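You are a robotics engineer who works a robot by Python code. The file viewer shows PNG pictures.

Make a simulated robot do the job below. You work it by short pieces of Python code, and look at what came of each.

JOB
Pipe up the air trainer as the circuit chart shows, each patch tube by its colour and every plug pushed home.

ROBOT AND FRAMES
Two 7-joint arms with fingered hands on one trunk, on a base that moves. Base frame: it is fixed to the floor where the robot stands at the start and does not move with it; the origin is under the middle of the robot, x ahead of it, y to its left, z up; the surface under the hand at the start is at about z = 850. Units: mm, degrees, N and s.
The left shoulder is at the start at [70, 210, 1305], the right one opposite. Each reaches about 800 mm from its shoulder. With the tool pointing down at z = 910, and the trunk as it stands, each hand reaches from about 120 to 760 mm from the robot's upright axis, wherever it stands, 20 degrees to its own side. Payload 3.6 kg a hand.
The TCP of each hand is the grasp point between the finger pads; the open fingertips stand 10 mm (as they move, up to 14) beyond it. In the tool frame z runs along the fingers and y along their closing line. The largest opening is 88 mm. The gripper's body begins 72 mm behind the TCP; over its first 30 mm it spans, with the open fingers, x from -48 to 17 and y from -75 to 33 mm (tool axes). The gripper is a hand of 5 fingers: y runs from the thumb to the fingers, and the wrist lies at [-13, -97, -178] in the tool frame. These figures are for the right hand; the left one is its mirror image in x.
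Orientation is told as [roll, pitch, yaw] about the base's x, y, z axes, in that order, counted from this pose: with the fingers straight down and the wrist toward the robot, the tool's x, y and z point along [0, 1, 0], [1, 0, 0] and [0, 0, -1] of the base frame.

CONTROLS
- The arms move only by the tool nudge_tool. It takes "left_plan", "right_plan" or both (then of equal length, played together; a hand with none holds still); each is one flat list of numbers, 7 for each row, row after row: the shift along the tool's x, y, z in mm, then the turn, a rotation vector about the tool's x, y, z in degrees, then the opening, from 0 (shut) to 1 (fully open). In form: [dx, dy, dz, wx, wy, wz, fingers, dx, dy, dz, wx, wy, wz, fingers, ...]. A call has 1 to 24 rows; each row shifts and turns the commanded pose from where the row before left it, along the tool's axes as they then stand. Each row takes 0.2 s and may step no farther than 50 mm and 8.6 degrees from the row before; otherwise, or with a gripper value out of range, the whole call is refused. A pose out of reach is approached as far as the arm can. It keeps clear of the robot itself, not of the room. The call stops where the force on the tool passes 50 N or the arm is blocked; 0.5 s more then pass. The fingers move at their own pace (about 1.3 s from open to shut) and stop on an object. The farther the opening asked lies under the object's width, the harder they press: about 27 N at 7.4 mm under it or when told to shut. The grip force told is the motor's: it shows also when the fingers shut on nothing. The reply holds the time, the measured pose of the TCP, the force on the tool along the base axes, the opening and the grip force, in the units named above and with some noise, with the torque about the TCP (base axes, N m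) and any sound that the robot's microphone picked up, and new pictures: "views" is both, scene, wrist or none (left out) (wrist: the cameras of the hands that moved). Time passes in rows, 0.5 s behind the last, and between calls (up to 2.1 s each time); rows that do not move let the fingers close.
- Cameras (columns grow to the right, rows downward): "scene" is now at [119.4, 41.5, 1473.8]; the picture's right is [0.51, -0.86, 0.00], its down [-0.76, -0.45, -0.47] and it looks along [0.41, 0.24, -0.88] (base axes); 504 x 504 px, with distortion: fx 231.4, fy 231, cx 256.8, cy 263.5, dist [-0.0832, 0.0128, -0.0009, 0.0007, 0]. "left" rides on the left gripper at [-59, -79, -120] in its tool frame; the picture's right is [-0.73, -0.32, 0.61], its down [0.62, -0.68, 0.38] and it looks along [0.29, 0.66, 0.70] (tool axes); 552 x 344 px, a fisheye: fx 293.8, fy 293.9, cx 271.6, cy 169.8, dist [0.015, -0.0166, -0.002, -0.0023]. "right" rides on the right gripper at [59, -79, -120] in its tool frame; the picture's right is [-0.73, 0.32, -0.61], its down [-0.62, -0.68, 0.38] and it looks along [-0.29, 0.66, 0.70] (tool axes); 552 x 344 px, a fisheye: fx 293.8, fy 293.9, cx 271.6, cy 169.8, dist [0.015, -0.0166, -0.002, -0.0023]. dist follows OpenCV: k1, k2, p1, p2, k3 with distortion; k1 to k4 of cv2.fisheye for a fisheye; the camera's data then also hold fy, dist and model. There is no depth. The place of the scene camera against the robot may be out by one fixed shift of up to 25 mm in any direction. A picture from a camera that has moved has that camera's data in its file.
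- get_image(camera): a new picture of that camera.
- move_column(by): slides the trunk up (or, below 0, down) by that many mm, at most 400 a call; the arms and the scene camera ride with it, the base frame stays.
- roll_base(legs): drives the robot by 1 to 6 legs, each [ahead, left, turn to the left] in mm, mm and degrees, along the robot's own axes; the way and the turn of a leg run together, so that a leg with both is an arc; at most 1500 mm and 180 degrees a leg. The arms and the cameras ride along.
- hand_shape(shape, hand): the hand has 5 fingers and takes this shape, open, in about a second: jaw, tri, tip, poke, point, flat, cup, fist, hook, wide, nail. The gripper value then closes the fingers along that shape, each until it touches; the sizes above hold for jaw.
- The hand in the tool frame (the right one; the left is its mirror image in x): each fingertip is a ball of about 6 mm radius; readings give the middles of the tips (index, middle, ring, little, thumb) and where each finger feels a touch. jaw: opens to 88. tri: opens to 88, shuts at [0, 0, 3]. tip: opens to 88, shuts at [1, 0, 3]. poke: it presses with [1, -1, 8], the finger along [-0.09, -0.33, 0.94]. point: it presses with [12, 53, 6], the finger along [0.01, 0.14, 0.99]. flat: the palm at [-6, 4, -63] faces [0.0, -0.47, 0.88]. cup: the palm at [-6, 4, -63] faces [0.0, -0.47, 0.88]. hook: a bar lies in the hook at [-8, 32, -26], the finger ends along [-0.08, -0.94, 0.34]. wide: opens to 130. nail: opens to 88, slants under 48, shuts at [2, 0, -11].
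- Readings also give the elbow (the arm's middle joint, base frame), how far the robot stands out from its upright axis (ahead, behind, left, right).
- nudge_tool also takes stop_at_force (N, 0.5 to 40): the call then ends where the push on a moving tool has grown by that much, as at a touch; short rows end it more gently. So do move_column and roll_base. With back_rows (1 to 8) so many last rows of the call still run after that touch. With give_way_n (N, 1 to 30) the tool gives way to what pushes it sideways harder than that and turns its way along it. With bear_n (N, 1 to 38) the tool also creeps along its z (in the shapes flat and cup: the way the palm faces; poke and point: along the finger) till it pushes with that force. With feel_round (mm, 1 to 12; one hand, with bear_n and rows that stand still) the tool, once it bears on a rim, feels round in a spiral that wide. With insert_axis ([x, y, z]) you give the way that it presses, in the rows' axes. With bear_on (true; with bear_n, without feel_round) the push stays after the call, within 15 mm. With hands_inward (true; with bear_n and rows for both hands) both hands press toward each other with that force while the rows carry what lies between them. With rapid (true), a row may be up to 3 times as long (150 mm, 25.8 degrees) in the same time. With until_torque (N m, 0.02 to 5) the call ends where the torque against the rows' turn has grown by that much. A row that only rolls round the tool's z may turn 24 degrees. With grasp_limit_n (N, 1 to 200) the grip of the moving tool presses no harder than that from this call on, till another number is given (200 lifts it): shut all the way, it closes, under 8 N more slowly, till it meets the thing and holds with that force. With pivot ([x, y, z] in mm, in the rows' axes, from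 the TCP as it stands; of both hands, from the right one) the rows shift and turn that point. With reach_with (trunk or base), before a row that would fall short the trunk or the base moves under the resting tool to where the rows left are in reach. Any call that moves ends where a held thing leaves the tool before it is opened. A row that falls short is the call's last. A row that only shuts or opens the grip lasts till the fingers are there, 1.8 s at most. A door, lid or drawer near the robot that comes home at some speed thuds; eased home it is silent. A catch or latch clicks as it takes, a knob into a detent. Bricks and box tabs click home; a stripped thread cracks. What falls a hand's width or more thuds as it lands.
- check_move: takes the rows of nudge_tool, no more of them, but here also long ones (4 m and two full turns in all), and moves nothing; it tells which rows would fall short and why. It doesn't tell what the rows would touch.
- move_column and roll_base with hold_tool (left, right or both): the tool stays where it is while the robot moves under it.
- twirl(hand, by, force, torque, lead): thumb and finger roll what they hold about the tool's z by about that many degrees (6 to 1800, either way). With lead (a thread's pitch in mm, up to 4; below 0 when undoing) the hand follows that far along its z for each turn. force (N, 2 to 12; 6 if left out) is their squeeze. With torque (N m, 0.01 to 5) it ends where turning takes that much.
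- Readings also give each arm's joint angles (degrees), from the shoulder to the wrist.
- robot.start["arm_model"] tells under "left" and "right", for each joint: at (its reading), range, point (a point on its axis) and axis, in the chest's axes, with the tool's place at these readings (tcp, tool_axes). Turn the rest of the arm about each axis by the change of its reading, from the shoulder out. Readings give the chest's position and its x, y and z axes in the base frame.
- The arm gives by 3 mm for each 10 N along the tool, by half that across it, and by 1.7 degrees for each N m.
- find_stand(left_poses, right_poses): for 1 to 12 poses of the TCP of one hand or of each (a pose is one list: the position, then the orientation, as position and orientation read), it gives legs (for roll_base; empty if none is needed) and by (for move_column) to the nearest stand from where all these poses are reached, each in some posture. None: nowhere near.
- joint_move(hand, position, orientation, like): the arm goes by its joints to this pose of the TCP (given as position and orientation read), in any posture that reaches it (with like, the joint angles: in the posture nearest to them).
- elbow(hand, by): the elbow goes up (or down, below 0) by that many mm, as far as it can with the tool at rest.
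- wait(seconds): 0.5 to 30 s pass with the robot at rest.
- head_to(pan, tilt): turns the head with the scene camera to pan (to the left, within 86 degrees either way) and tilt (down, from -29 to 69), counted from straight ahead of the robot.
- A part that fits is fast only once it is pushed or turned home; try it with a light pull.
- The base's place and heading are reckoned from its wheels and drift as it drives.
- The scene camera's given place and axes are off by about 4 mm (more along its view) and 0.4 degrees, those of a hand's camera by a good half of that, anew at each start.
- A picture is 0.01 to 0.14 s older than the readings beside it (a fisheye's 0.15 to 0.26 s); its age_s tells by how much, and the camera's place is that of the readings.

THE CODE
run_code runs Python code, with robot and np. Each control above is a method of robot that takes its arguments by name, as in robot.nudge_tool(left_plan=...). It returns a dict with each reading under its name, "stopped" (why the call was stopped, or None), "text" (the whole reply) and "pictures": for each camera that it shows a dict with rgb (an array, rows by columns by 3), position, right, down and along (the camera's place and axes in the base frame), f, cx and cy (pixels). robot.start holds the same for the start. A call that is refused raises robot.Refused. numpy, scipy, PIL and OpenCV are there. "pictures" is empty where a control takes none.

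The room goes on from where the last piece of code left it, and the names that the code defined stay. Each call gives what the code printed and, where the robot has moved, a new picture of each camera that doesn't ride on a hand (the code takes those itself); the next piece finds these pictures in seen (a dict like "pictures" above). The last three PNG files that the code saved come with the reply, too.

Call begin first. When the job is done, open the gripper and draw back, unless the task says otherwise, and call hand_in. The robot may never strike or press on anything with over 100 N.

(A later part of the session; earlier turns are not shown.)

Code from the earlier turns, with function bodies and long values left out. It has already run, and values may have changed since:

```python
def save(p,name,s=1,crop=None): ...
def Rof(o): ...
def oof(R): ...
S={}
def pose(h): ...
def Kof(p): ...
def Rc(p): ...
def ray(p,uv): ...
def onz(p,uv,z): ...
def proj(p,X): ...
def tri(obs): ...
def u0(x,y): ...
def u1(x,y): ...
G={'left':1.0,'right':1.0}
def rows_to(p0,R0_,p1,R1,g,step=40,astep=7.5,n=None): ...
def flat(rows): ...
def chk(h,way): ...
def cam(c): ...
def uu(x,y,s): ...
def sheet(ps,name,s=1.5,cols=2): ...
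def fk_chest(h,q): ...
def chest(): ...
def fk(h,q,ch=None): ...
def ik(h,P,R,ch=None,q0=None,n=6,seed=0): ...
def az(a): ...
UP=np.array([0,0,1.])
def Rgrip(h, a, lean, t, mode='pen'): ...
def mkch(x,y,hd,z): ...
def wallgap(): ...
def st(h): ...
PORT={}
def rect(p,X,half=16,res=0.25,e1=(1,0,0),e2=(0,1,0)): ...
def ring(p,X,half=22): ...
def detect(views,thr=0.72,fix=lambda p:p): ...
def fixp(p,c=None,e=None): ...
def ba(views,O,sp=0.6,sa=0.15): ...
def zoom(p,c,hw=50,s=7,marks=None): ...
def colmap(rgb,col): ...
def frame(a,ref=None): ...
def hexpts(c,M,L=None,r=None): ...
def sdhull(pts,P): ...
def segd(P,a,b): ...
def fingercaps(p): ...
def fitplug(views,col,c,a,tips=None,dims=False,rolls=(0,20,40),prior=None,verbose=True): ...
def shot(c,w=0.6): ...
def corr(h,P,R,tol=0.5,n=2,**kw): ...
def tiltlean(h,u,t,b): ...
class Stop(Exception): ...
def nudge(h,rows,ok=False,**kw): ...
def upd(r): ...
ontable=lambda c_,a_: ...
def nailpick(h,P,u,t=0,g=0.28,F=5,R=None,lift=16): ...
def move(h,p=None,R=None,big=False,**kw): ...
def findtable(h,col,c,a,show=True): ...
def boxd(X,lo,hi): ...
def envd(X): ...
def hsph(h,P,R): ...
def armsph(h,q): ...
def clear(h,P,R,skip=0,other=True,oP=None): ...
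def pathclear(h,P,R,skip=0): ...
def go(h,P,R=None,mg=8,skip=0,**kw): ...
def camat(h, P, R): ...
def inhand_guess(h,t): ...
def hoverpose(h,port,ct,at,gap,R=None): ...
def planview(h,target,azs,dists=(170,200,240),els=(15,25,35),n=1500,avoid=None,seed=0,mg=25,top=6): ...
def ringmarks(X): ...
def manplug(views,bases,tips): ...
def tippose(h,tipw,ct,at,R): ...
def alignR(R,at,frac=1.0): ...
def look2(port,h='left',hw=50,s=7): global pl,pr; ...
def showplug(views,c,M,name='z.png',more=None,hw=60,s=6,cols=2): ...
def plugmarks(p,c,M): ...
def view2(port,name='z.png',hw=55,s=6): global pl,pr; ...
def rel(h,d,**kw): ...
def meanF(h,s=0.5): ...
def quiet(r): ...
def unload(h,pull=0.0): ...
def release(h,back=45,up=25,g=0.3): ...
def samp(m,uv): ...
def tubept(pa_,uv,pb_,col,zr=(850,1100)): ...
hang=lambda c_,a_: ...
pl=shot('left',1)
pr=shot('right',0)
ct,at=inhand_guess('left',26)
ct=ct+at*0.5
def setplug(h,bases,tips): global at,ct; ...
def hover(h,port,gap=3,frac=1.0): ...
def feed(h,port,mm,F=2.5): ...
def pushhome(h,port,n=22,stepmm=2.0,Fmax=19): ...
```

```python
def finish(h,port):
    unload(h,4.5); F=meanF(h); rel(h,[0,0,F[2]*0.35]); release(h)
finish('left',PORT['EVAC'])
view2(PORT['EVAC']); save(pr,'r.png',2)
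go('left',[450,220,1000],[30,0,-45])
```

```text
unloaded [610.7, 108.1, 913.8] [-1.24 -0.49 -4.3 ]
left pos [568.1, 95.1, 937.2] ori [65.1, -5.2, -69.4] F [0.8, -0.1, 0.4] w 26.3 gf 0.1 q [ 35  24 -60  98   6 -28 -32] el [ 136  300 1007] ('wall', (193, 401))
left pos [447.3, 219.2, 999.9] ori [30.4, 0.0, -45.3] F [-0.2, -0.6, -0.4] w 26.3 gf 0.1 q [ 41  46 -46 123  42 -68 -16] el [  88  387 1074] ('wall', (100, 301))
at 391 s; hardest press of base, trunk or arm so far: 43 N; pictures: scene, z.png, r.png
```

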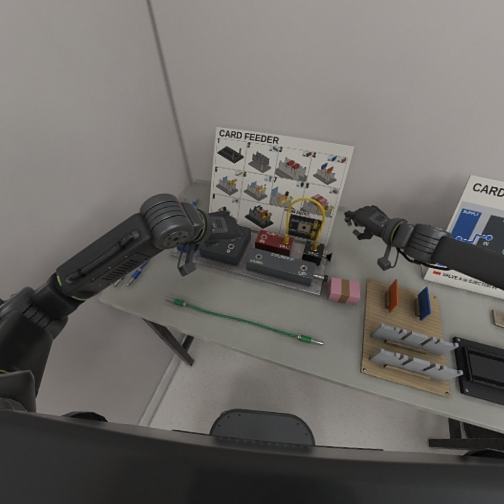

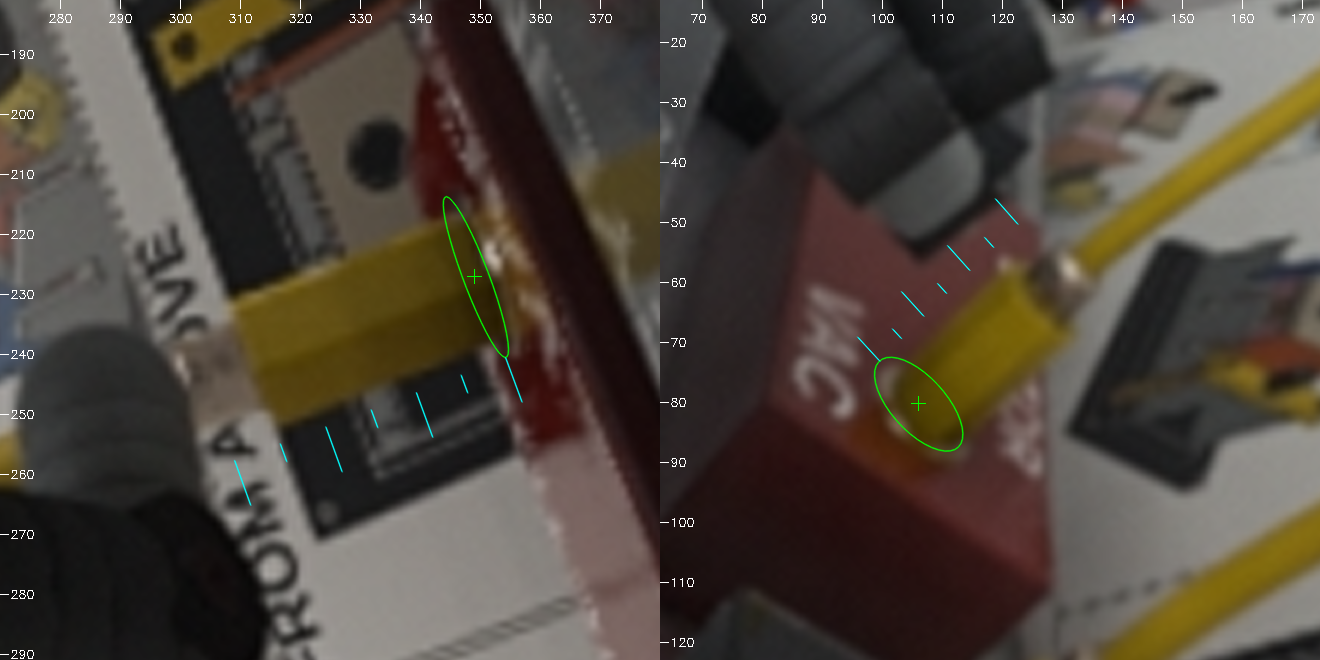

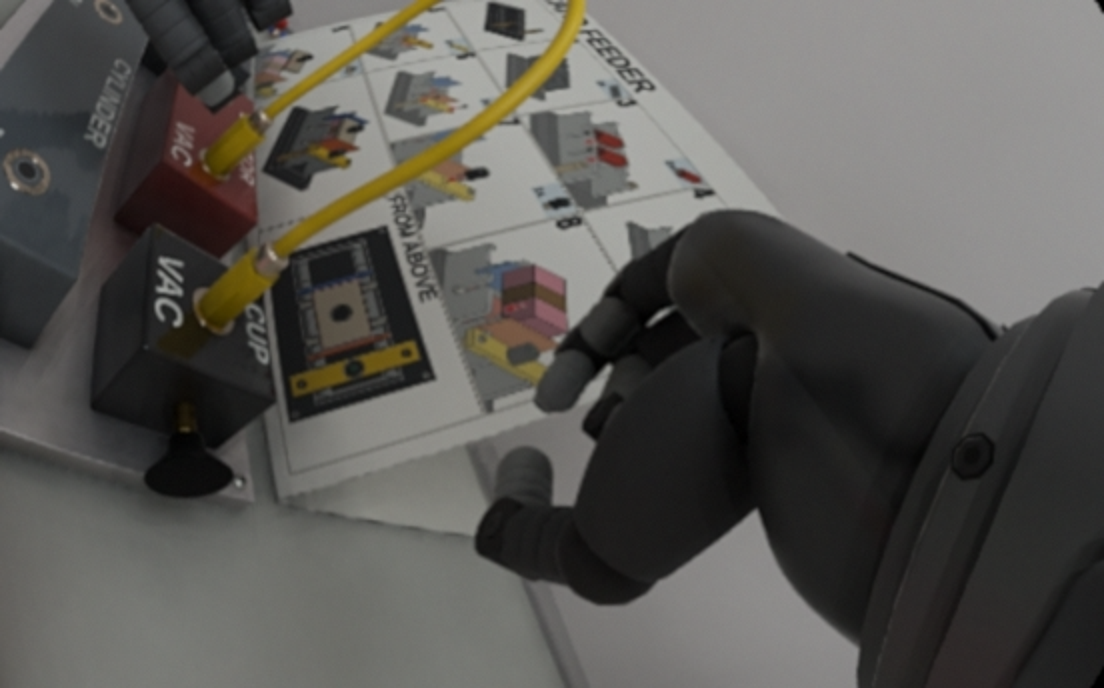

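```python
go('left',[360,330,960],[5,0,15])
pl=shot('left'); 
go('left',[320,400,950],[5,0,35]); pl2=shot('left'); sheet([pl,pl2],'q.png',2,1)
q0=np.array(S['left_joint angles'])
for P,ua in (([325,478,857],172),([305,515,857],172)):
    for t in (0,15):
        R=Rgrip('left',az(ua),UP,t,'dagger'); Pt=np.array(P)-R@[-2,0,-11]; q,e,m=ik('left',Pt,R,q0=q0)
        X,r=armsph('left',q); print(P,t,oof(R).round(),'err %.1f jm %.0f'%(e,m),q.round(),'elbow',X[0].round(),'arm wall',(envd(X)['wall']-r).min().round(),'hand wall',round(clear('left',Pt,R)['wall']))
```

```text
left pos [362.4, 331.6, 959.3] ori [4.7, 0.3, 15.3] F [-0.3, -0.4, 0.5] w 26.3 gf 0.0 q [ 29  63 -39 126  38 -74  45] el [   2  422 1114] ('wall', (54, 221))
left pos [319.0, 401.5, 951.0] ori [4.9, 0.0, 34.9] F [-0.1, 0.1, 0.4] w 26.3 gf 0.0 q [ 20  73 -34 125  35 -74  62] el [ -40  431 1144] ('wall', (40, 178))
[325, 478, 857] 0 [ 0.  0. 82.] err 0.0 jm 14 [  86.   61. -125.   98.   41.  -67.  124.] elbow [  75.  438. 1207.] arm wall 49.0 hand wall 66
[325, 478, 857] 15 [15.  0. 82.] err 0.1 jm 6 [  89.   51. -130.   90.   54.  -75.  113.] elbow [ 123.  423. 1213.] arm wall 69.0 hand wall 70
[305, 515, 857] 0 [ 0.  0. 82.] err 0.1 jm 14 [  69.   68. -103.   96.   37.  -67.  112.] elbow [  30.  442. 1180.] arm wall 40.0 hand wall 27
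[305, 515, 857] 15 [15.  0. 82.] err 0.1 jm 9 [  87.   57. -128.   88.   52.  -72.  108.] elbow [  96.  433. 1210.] arm wall 57.0 hand wall 31
at 396 s; hardest press of base, trunk or arm so far: 43 N; pictures: scene, q.png
```

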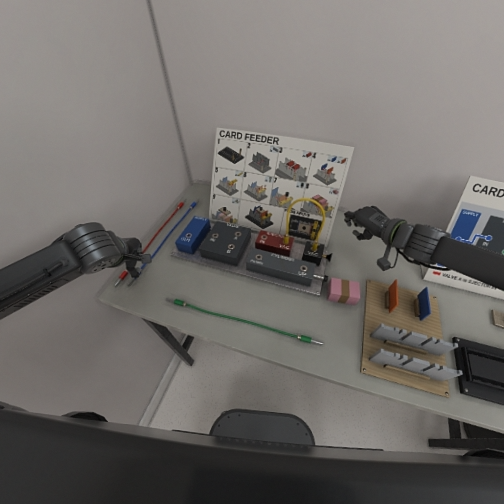

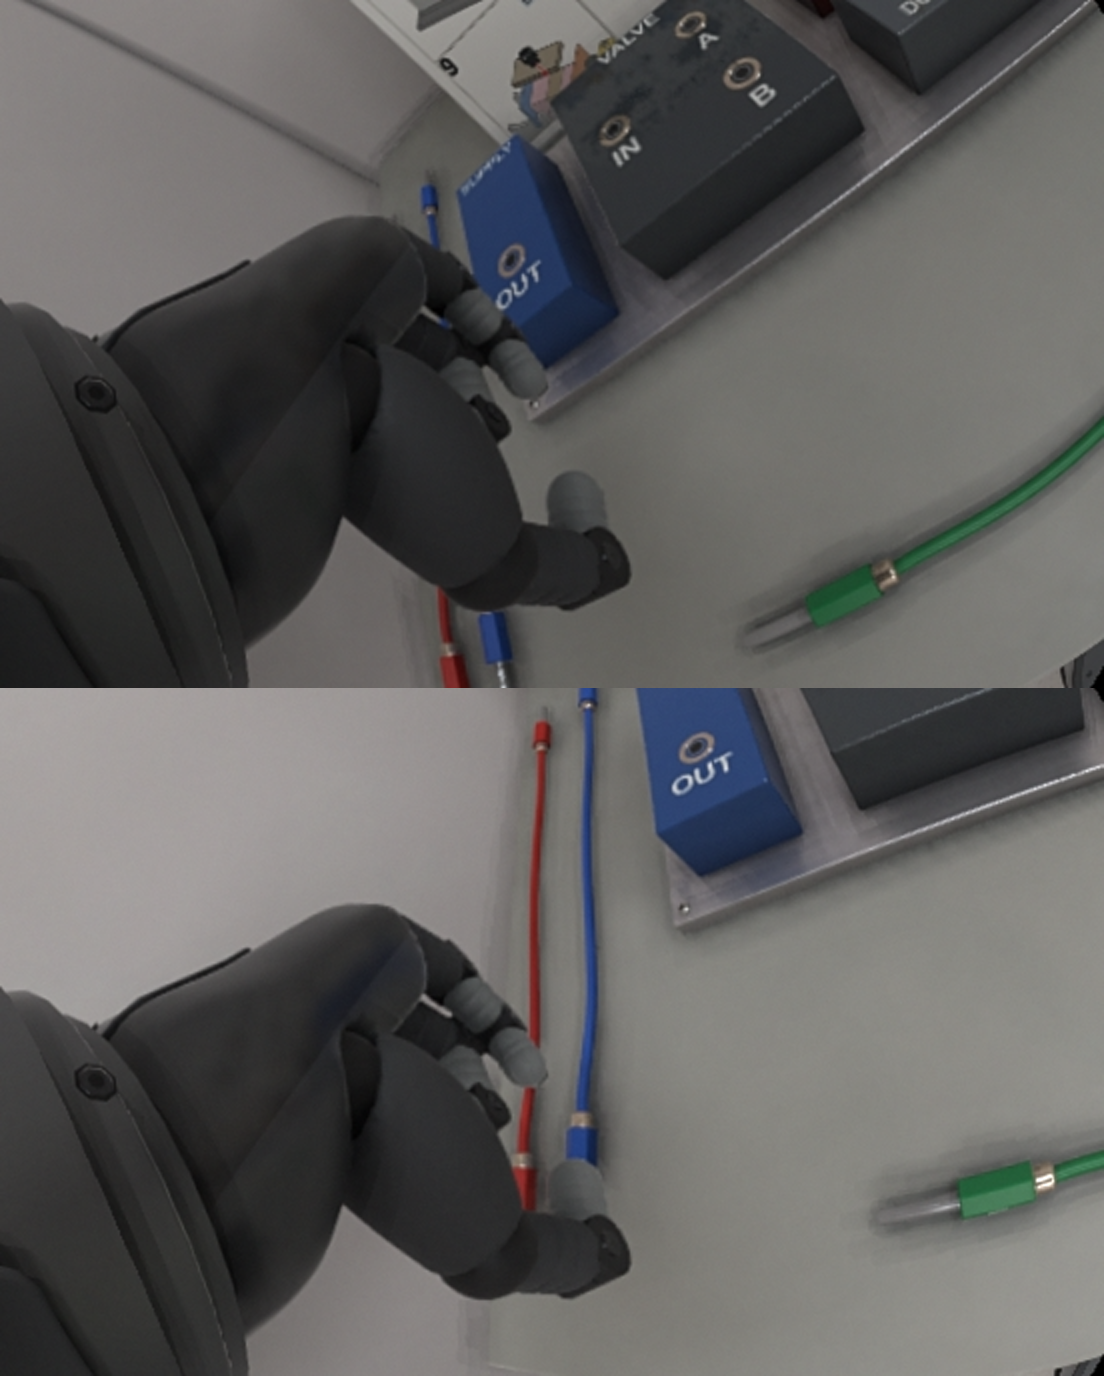

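```python
cb=onz(pl,uu(495,635,2),856.5); cr=onz(pl,uu(454,676,2),856.5); print(cb,cr)
go('left',[300,440,925],[0,0,60]); go('left',[cb[0]-35,cb[1]-5,900],[0,0,82],step=20)
c,M,u=findtable('left','b',cb,az(175)); 
p=shot('left',0); save(p,'l.png',2)
cr,Mr=fitplug([p],'r',cr,az(175),prior=lambda c_,a_:np.r_[ontable(c_,a_),(a_-az(175))])
```

```text
[330.6 474.5 856.5] [311.36 511.31 856.5 ]
left pos [298.9, 437.2, 925.7] ori [-0.1, -0.2, 60.1] F [-0.3, 0.0, -0.3] w 26.3 gf 0.1 q [ 17  73 -34 121  30 -80  84] el [ -44  429 1137] ('wall', (42, 163))
left pos [296.8, 471.2, 899.6] ori [0.1, -0.3, 82.2] F [0.8, 0.4, 0.0] w 26.3 gf 0.0 q [ 65  73 -91 111  37 -81 112] el [   5  447 1188] ('wall', (30, 150))
fit cost 0.0017 c [328.77 475.05 856.5 ] a [-1.   -0.06 -0.06] az -176.7 el -3.5 dims [26.    6.93]
model base px [341.4 215.9] tip px [311.2 249.3]
fit cost 0.0044 c [309.54 511.17 856.5 ] a [-1.   -0.06 -0.06] az -176.8 el -3.4 dims [26.    6.93]
at 399 s; hardest press of base, trunk or arm so far: 43 N; pictures: scene, z.png, l.png
```

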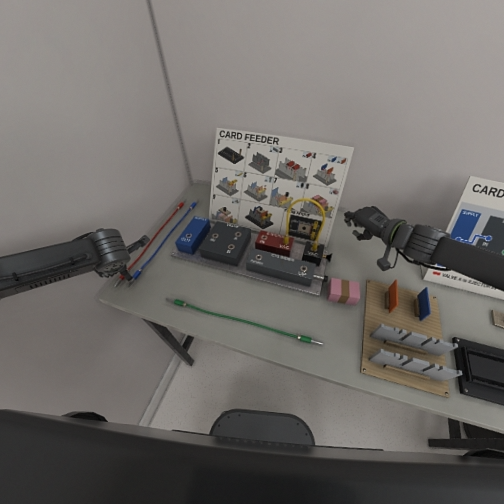

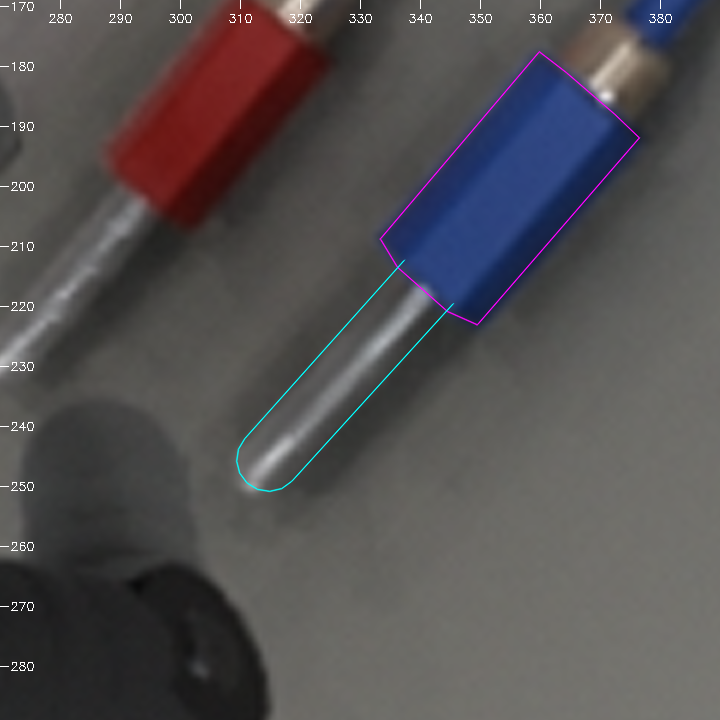

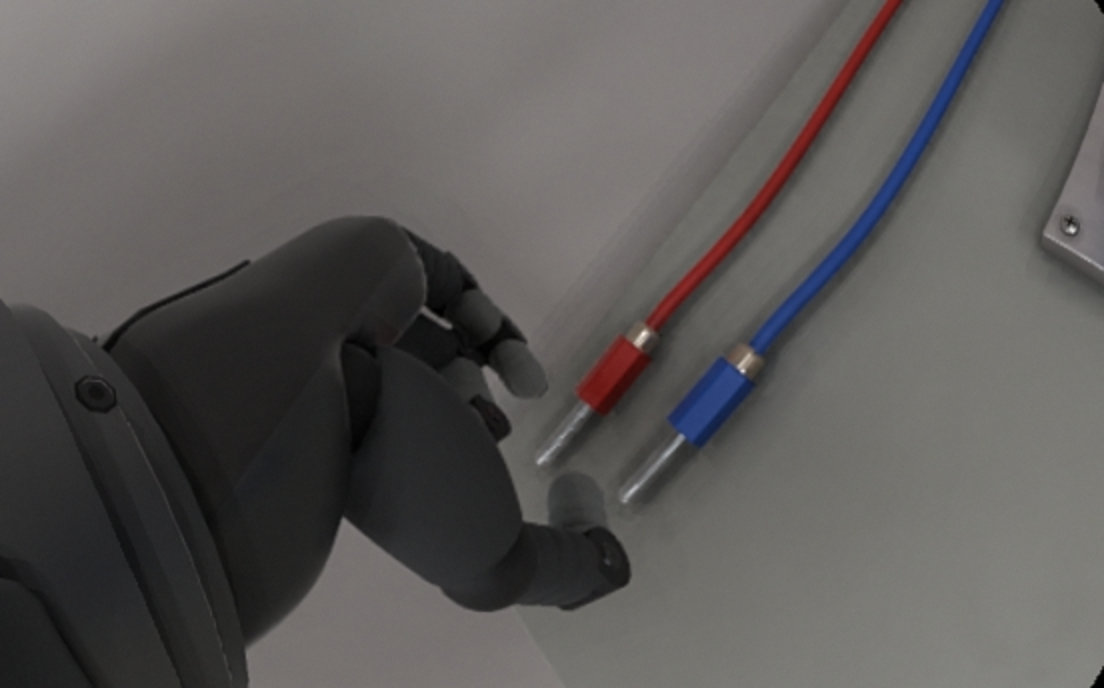

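```python
q0=np.array(S['left_joint angles'])
for P,y in (([329,475,846],88),([370,330,870],88),([385,260,846],88),([385,260,846],100)):
    q,e,m=ik('left',np.array(P),Rof([0,0,y]),q0=q0); print(P,y,'err %.1f jm %.0f'%(e,m),q.round())
chk('left',[([329,475,846],[0,0,88]),([340,400,900],[0,0,88]),([385,260,880],[0,0,88]),([385,260,846],[0,0,88])])
Rp=Rof([0,0,88])
nailpick('left',c+[0,-1.5,0],u,R=Rp,g=0.25,F=5)
```

```text
[329, 475, 846] 88 err 0.1 jm 11 [  87.   57. -127.   96.   46.  -70.  128.]
[370, 330, 870] 88 err 0.1 jm 3 [  97.   35. -136.  106.   59.  -78.  150.]
[385, 260, 846] 88 err 0.1 jm 2 [  93.   22. -136.  102.   64.  -79.  158.]
[385, 260, 846] 100 err 0.1 jm 2 [  94.   19. -137.   97.   74.  -79.  164.]
every row is in reach
left fingertips at the last pose, as now bent (base frame): [[386.0, 279.0, 857.0], [377.0, 256.0, 887.0], [363.0, 254.0, 894.0], [353.0, 253.0, 899.0], [386.0, 239.0, 859.0]]
  >> stopped in row 6 (left hand): the force on the tool changed by as much as was asked
left pos [326.3, 474.3, 845.8] ori [0.0, -0.3, 88.2] F [0.3, -0.4, 0.6] w 22.0 gf 0.0 q [ 67  62 -99  97  38 -78 121] el [  61  433 1166] ('wall', (51, 154))
tips world [[328.63 491.18 855.89]
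 [327.92 455.88 857.9 ]]
left pos [326.2, 474.4, 844.8] ori [-0.1, -0.3, 88.2] F [-0.2, 0.2, 3.4] w 11.4 gf 4.6 q [ 67  62 -99  97  38 -78 121] el [  62  434 1166] ('wall', (50, 153))
[[-3.1, 9.9, -11.2], [6.3, -3.8, -48.5], [21.2, -6.4, -52.1], [30.2, -6.2, -57.4], [-1.9, -12.7, -12.2]]
left pos [325.8, 472.7, 858.8] ori [0.0, -0.3, 88.2] F [-0.2, -0.2, 0.4] w 10.8 gf 4.6 q [ 68  64 -98  99  39 -80 120] el [  56  433 1172] ('wall', (50, 155))
[[-3.1, 9.9, -11.2], [6.3, -3.8, -48.5], [21.2, -6.4, -52.1], [30.2, -6.2, -57.4], [-1.9, -12.7, -12.2]]
at 410 s; hardest press of base, trunk or arm so far: 43 N; pictures: scene, n.png
```

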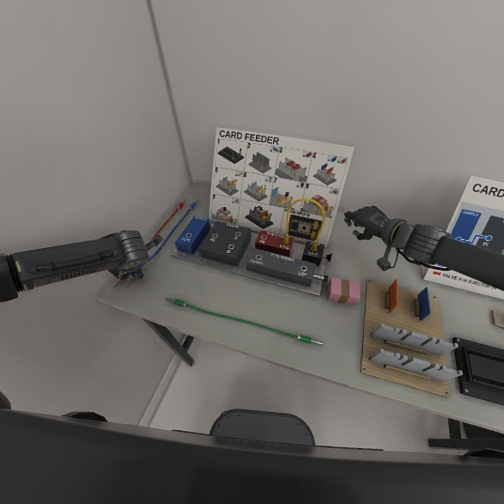

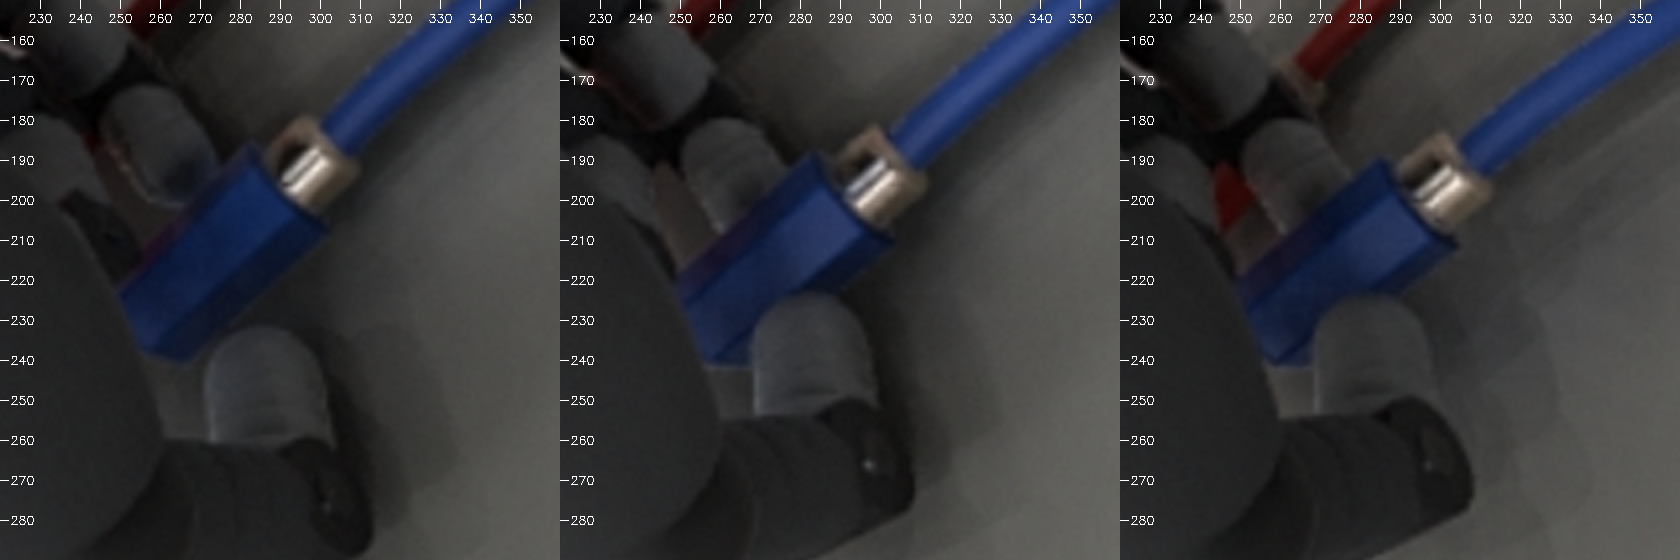

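```python
def putdown(h,xy,R=None):
    R=pose(h)[1] if R is None else R; tp=np.array(S[h+'_fingertips']); mid=(tp[0]+tp[4])/2
    P=np.r_[xy,857.5]-R@mid
    move(h,P+[0,0,8],R,step=8,quiet=True); move(h,P-[0,0,3],R,step=3,stop_at_force=1.5)
    G[h]=0.3; nudge(h,[[0]*6+[.3]]); move(h,d=[0,0,20],step=8,quiet=True); move(h,d=[0,0,35])
go('left',[280,430,880],Rp,step=12); go('left',[345,340,885],Rp,step=12); go('left',[380,262,875],Rp,step=12)
putdown('left',[382,260])
go('left',[385,265,920],[0,0,10]); go('left',[390,280,910],[0,0,-70])
p=shot('left',0); save(p,'l.png',2); save(cam('scene'),'s.png',4,(90,130,410,350))
```

```text
Traceback (most recent call last):
  File "code64", line 7, in <module>
    go('left',[280,430,880],Rp,step=12); go('left',[345,340,885],Rp,step=12); go('left',[380,262,875],Rp,step=12)
    ~~^^^^^^^^^^^^^^^^^^^^^^^^^^^^^^^^^
  File "code36", line 35, in go
    if bad: raise Stop('clearance %s'%bad)
            ^^^^^^^^^^^^^^^^^^^^^^^^^^^^^^
Stop: clearance {'table': 7}
at 410 s; hardest press of base, trunk or arm so far: 43 N; pictures: none, as the robot has not moved
```

```python
move('left',d=[0,0,15],step=8)
go('left',[285,430,880],Rp,step=12); go('left',[345,340,885],Rp,step=12); go('left',[380,262,875],Rp,step=12)
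putdown('left',[382,260])
go('left',[385,265,920],[0,0,10]); go('left',[390,280,910],[0,0,-70])
p=shot('left',0); save(p,'l.png',2); save(cam('scene'),'s.png',4,(90,130,410,350))
```

```text
left pos [326.8, 472.9, 873.8] ori [0.0, -0.2, 88.1] F [0.7, -0.7, -0.5] w 9.6 gf 4.9 q [  73   64 -102  101   41  -80  120] el [  53  440 1186] ('wall', (43, 153))
left pos [285.4, 430.6, 880.5] ori [-0.3, 0.1, 87.8] F [-0.6, -0.1, 0.0] w 9.6 gf 5.6 q [  89   66 -124  115   42  -81  133] el [  44  445 1216] ('wall', (37, 190))
left pos [343.7, 340.5, 884.7] ori [0.2, 0.3, 88.3] F [-0.4, 0.6, -0.4] w 9.5 gf 5.1 q [  96   42 -135  112   55  -81  150] el [ 166  398 1252] ('wall', (98, 287))
left pos [380.5, 261.0, 874.0] ori [-0.2, -0.1, 88.0] F [0.9, 0.5, 0.0] w 9.0 gf 4.9 q [  98   24 -136  107   66  -81  159] el [ 239  337 1255] ('wall', (168, 373))
left pos [378.9, 263.0, 845.9] ori [-0.2, -0.1, 88.0] F [-0.6, 0.1, 0.8] w 8.9 gf 4.8 q [  95   20 -140  104   65  -76  161] el [ 249  326 1244] ('wall', (180, 371))
  >> stopped in row 1 (left hand): the held thing left the tool
left pos [378.9, 263.7, 899.3] ori [-0.2, -0.1, 88.0] F [0.1, -0.5, -0.4] w 26.2 gf 0.1 q [ 104   23 -138  110   70  -79  159] el [ 236  335 1283] ('wall', (169, 371))
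Traceback (most recent call last):
  File "code64", line 6, in putdown
    G[h]=0.3; nudge(h,[[0]*6+[.3]]); move(h,d=[0,0,20],step=8,quiet=True); move(h,d=[0,0,35])
                                                                           ~~~~^^^^^^^^^^^^^^
  File "code32", line 12, in move
    return _move(h,p,R,**kw)
  File "code4", line 35, in move
    r=nudge(h,rows,**kw)
  File "code27", line 9, in nudge
    st(h); raise Stop(r['stopped'])
           ^^^^^^^^^^^^^^^^^^^^^^^^
Stop: stopped in row 1 (left hand): the held thing left the tool; the commanded pose is now the measured one
at 425 s; hardest press of base, trunk or arm so far: 43 N; pictures: scene
```

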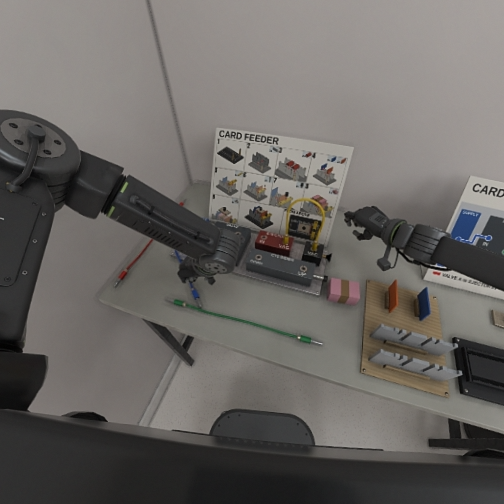

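```python
def putdown(h,xy,R=None):
    R=pose(h)[1] if R is None else R; tp=np.array(S[h+'_fingertips']); mid=(tp[0]+tp[4])/2
    P=np.r_[xy,857.5]-R@mid
    move(h,P+[0,0,8],R,step=8,quiet=True); move(h,P-[0,0,3],R,step=3,stop_at_force=1.5)
    G[h]=0.33; nudge(h,[[0]*6+[.33]]); upd(robot.wait(seconds=1)); move(h,d=[0,0,20],step=6,quiet=True,ok=True); move(h,d=[0,0,35],step=12,ok=True)
p0=shot('left')
go('left',[385,265,920],[0,0,10]); go('left',[390,280,910],[0,0,-70])
p=shot('left'); sheet([p0,p],'l.png',2,1); save(cam('scene'),'s.png',4,(90,130,410,350))
```

```text
left pos [386.1, 263.8, 920.1] ori [0.0, 0.1, 9.8] F [1.1, -0.1, -0.5] w 26.2 gf 0.0 q [ 102   54 -133  123   31  -48   88] el [ 108  430 1255] ('wall', (59, 269))
left pos [388.0, 280.1, 909.6] ori [0.1, -0.2, -69.8] F [-0.2, -0.3, -1.3] w 26.2 gf 0.0 q [  86   56 -112   93  126  -47  -75] el [ 104  433 1214] ('wall', (56, 161))
at 432 s; hardest press of base, trunk or arm so far: 43 N; pictures: scene, l.png, s.png
```

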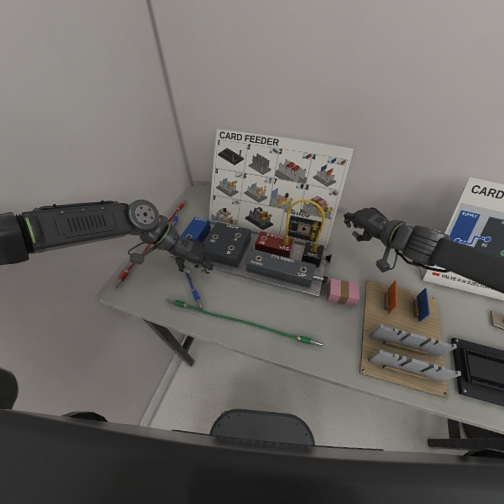

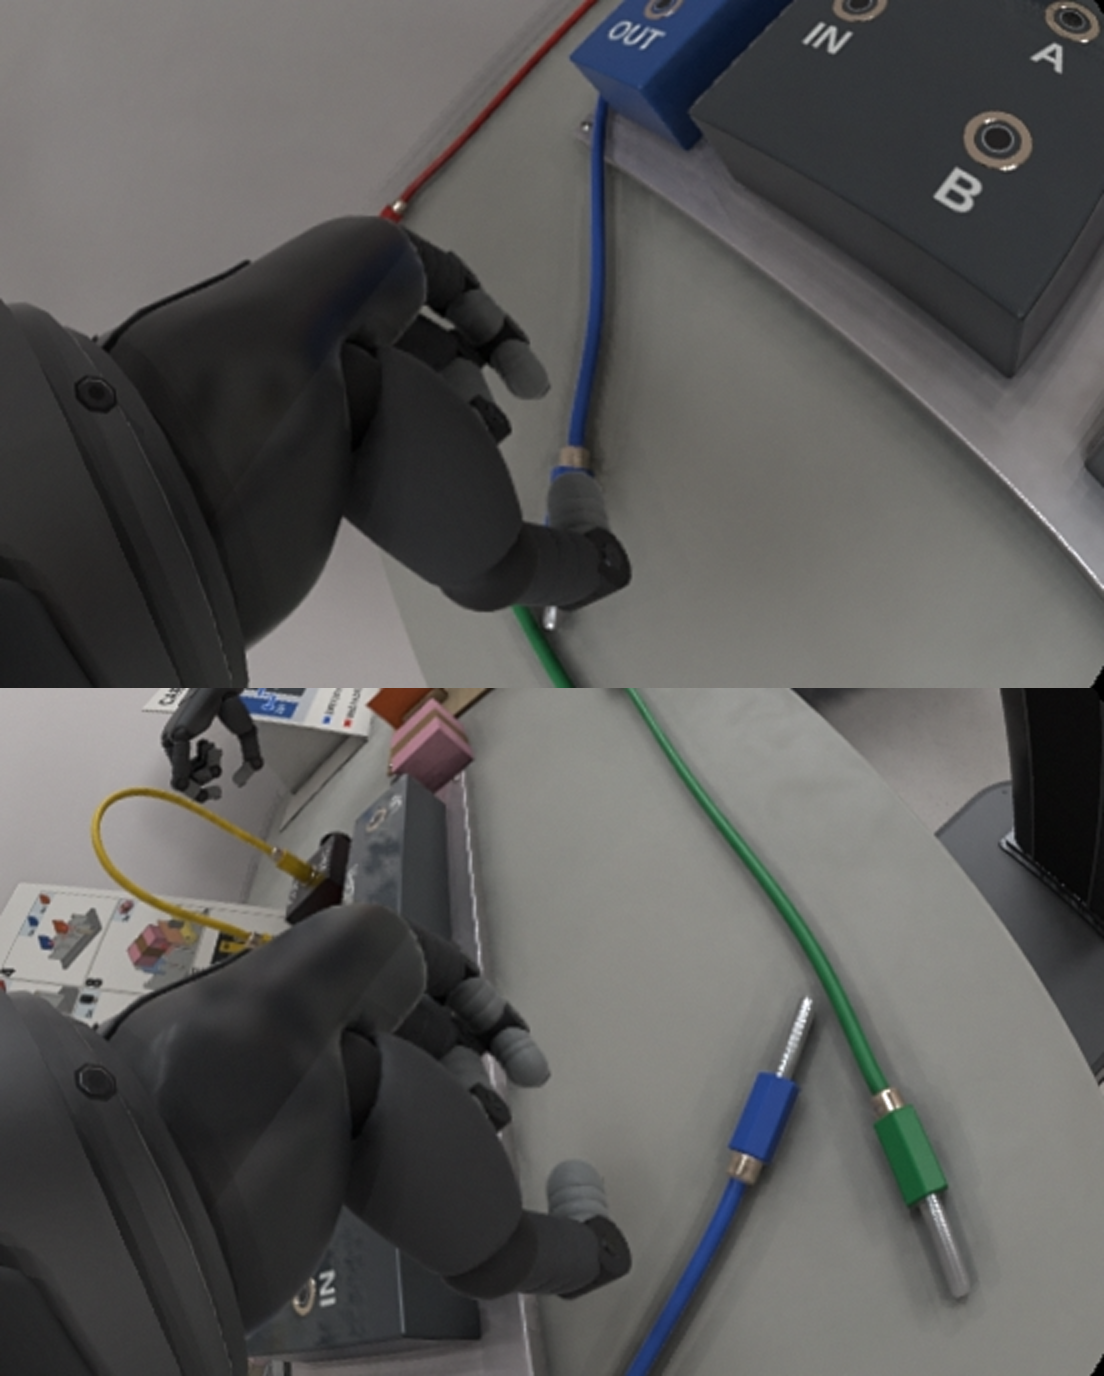

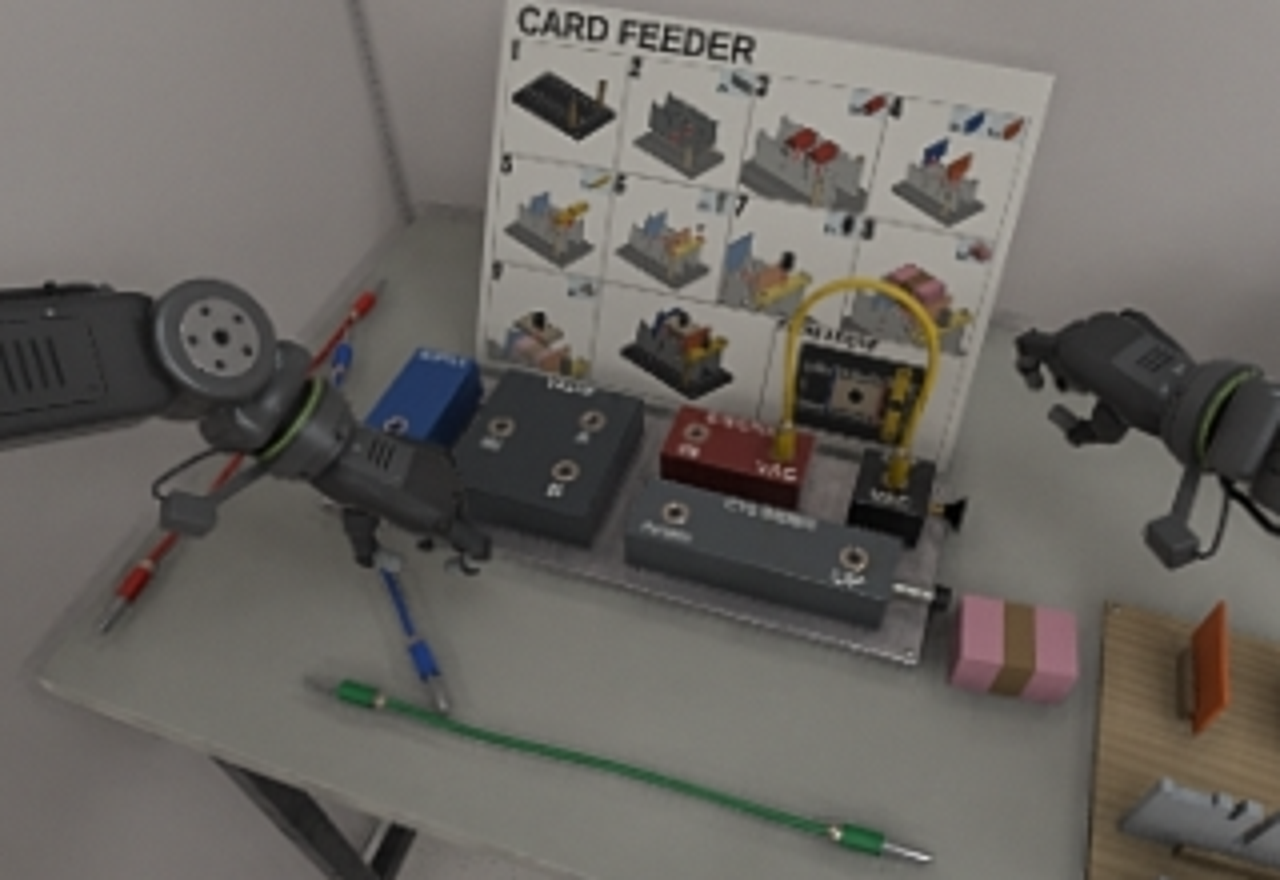

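```python
cb=onz(p,uu(764,1117-688,2),856.5); tb=onz(p,uu(808,995-688,2),854); cg=onz(p,uu(910,1155-688,2),856.5); tg=onz(p,uu(962,1298-688,2),854)
c,M,u=findtable('left','b',cb,(tb-cb)/np.linalg.norm(tb-cb))
cg,Mg=fitplug([p],'g',cg,tg-cg,prior=ontable)
Rp=Rgrip('left',u,UP,22); print('green body ends in hand axes (along u, along y):',[((cg+s*Mg[:,2]-c)@u,(cg+s*Mg[:,2]-c)@Rp[:,1]) for s in(-20,-13,13)])
```

```text
fit cost 0.0017 c [351.63 272.15 856.5 ] a [-0.57 -0.82 -0.06] az -124.5 el -3.4 dims [26.    6.93]
model base px [388.6 195.5] tip px [403.4 155.2]
fit cost 0.0005 c [309.81 298.45 856.5 ] a [-0.14  0.99 -0.06] az 98.2 el -3.5 dims [26.    6.93]
green body ends in hand axes (along u, along y): [(np.float64(16.68660630140355), np.float64(-35.80491963384267)), (np.float64(11.555230187122149), np.float64(-40.54727745699264)), (np.float64(-7.504166808779967), np.float64(-58.16174937154957))]
at 433 s; hardest press of base, trunk or arm so far: 43 N; pictures: scene, z.png
```

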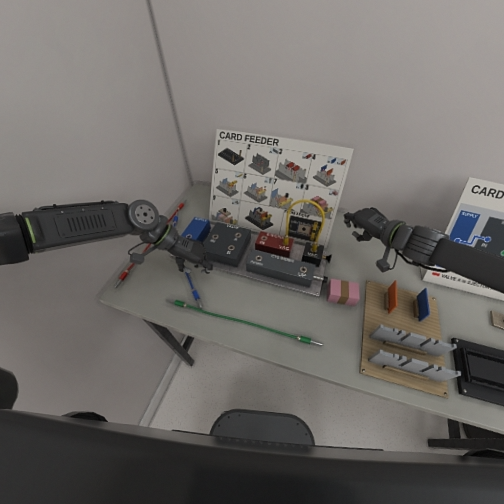

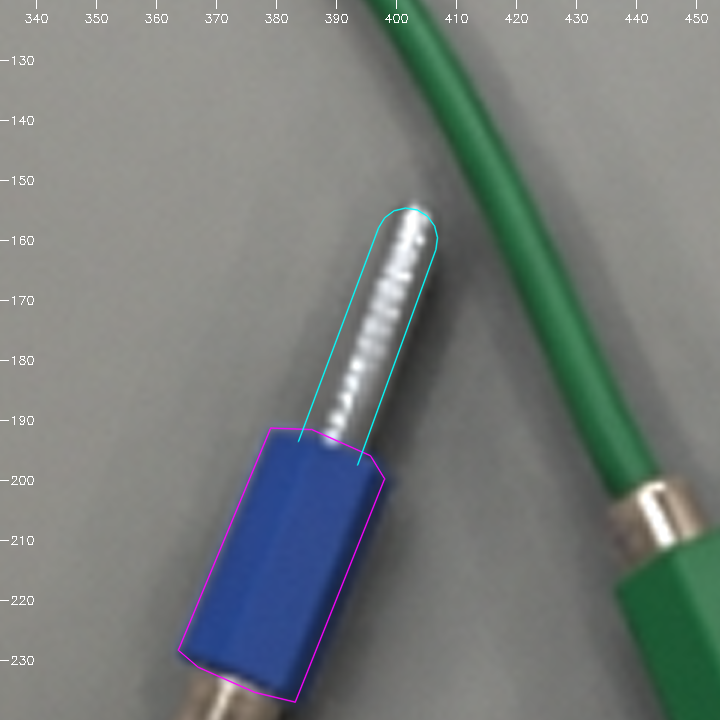

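```python
go('left',c+[0,0,40],Rp)
nailpick('left',c-u*3,u,t=22,F=6,g=0.26)
move('left',d=[0,0,25],step=8)
go('left',[345,255,930],[10,0,-45],step=10,astep=4)
go('left',[360,190,975],[40,0,-55],step=10,astep=4,stop_at_force=3)
save(cam('scene'),'s.png',4,(90,130,410,350))
```

```text
left pos [352.0, 272.7, 897.6] ori [-22.1, -0.1, -34.7] F [0.6, 0.4, 0.2] w 26.2 gf 0.1 q [  83   62 -115   97  132  -37  -45] el [  69  440 1212] ('wall', (45, 139))
  >> stopped in row 6 (left hand): the force on the tool changed by as much as was asked
left pos [351.6, 272.0, 844.9] ori [-21.9, 0.2, -34.5] F [-0.1, 0.0, 0.4] w 22.4 gf 0.0 q [  73   58 -112   90  134  -34  -51] el [  82  431 1182] ('wall', (55, 140))
tips world [[366.97 265.16 856.22]
 [338.55 284.36 857.53]]
left pos [351.0, 272.2, 845.3] ori [-21.9, 0.2, -34.5] F [-0.8, 0.6, 4.7] w 10.6 gf 5.8 q [  73   58 -111   90  134  -34  -51] el [  80  432 1184] ('wall', (54, 141))
[[-3.1, 8.9, -10.9], [6.8, -2.0, -47.3], [22.0, -4.8, -53.5], [30.7, -5.6, -58.1], [-2.2, -14.4, -12.3]]
left pos [351.6, 271.3, 860.9] ori [-21.9, 0.2, -34.5] F [-0.2, -0.6, -0.7] w 10.6 gf 2.8 q [  75   60 -112   93  132  -35  -48] el [  76  432 1189] ('wall', (54, 142))
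[[-3.1, 8.9, -10.9], [6.7, -3.4, -45.7], [21.1, -4.7, -51.6], [29.6, -6.1, -56.8], [-0.7, -13.9, -12.0]]
left pos [351.4, 271.8, 884.3] ori [-21.9, 0.1, -34.5] F [0.2, 0.1, -0.5] w 10.6 gf 3.0 q [  80   62 -112   97  129  -37  -43] el [  69  437 1196] ('wall', (48, 142))
left pos [344.9, 254.5, 931.2] ori [9.5, 0.0, -44.9] F [0.6, -0.3, -0.3] w 9.3 gf 3.0 q [  97   69 -123  124   71  -29   -7] el [  34  444 1231] ('wall', (36, 214))
left pos [360.8, 189.8, 973.9] ori [40.3, -0.1, -55.3] F [0.5, -0.5, -0.1] w 9.0 gf 2.7 q [  85   64 -113  142   14  -47   20] el [  61  441 1205] ('wall', (42, 311))
at 453 s; hardest press of base, trunk or arm so far: 43 N; pictures: scene, n.png, s.png
```

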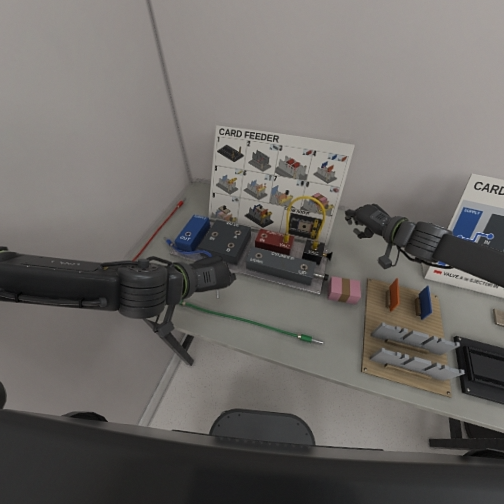

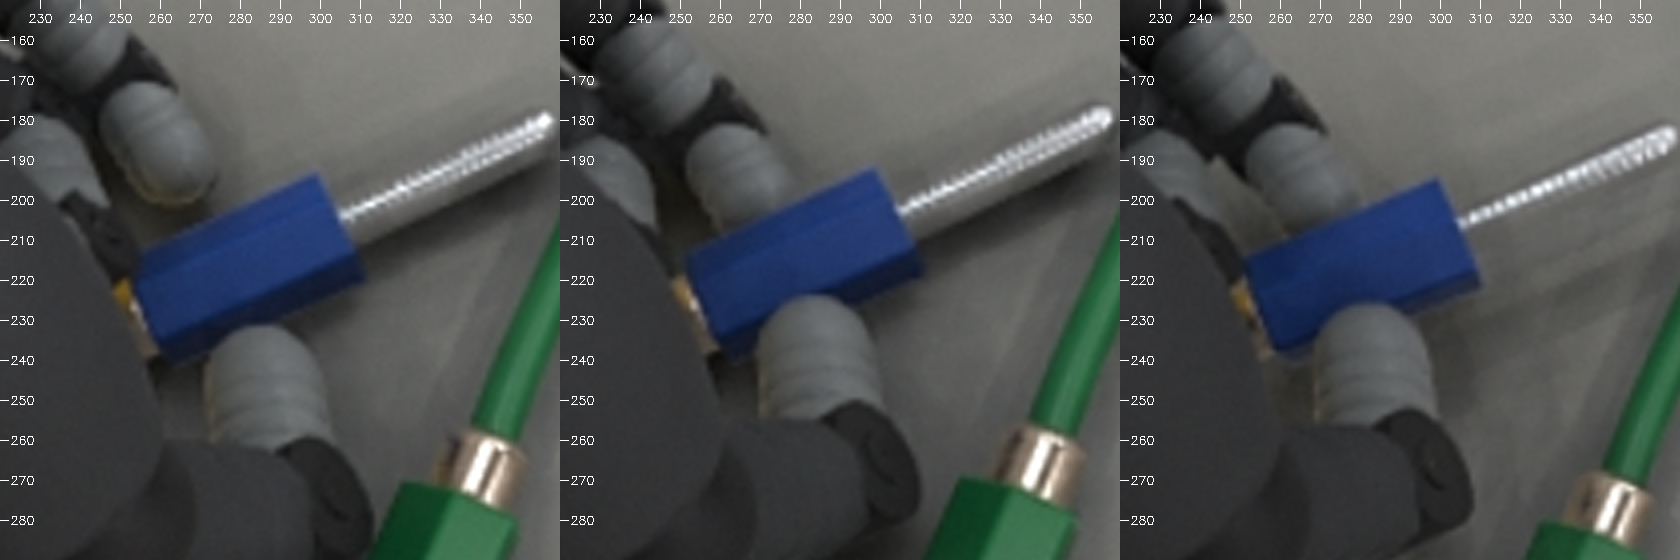

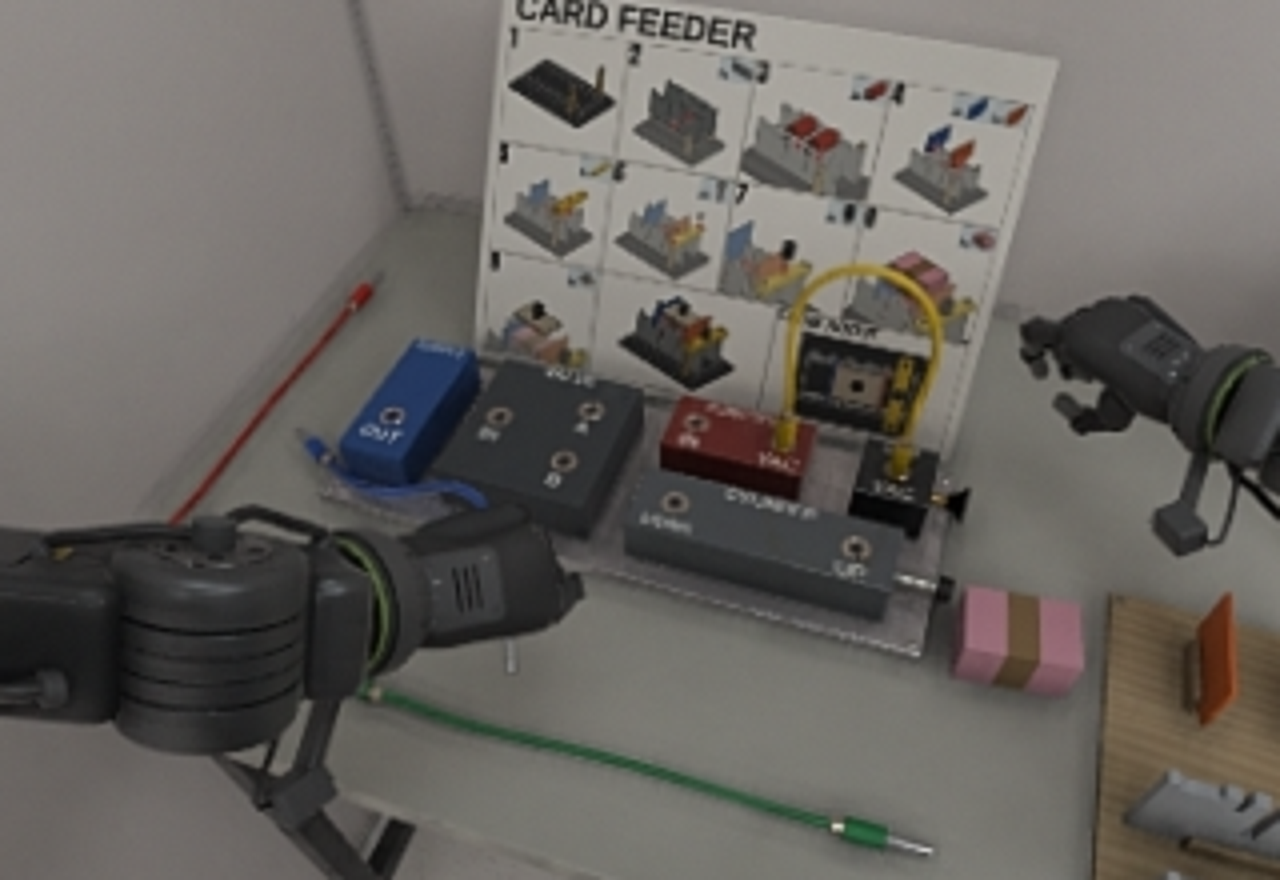

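```python
ims=[zoom(shot('left',0),(300,210),80,3)[0]]
for P,o in [([355,120,965],[48,0,-55]),([380,50,950],[55,0,-55]),([400,-15,940],[60,0,-58])]:
    go('left',P,o,step=10,astep=4,stop_at_force=3); ims.append(zoom(shot('left',0),(300,210),80,3)[0])
sheet(ims,'n.png',.85,4); save(cam('scene'),'s.png',4,(90,130,410,350))
```

```text
>> left hand out of reach, approached as far as the arm can: row 4 (row 4: joint 4 at its end (1 is at the shoulder); short by 6.0 mm and 1.0 degrees)
left pos [358.2, 159.6, 970.8] ori [43.4, 0.2, -55.2] F [0.1, 0.7, -0.5] w 8.9 gf 3.0 q [  80   57 -112  144    6  -57   24] el [  90  432 1186] ('wall', (55, 345))
left pos [382.5, 50.7, 949.2] ori [55.0, -0.2, -54.8] F [-0.2, 0.6, -0.5] w 8.9 gf 2.9 q [ 51  31 -96 136 -14 -81  11] el [ 156  341 1051] ('wall', (154, 468))
left pos [398.6, -14.1, 940.5] ori [60.1, 0.1, -58.3] F [0.0, -0.4, -0.9] w 8.9 gf 2.7 q [ 38  19 -90 126 -23 -79  -1] el [152 273 996] ('wall', (221, 530))
at 464 s; hardest press of base, trunk or arm so far: 43 N; pictures: scene, n.png, s.png
```

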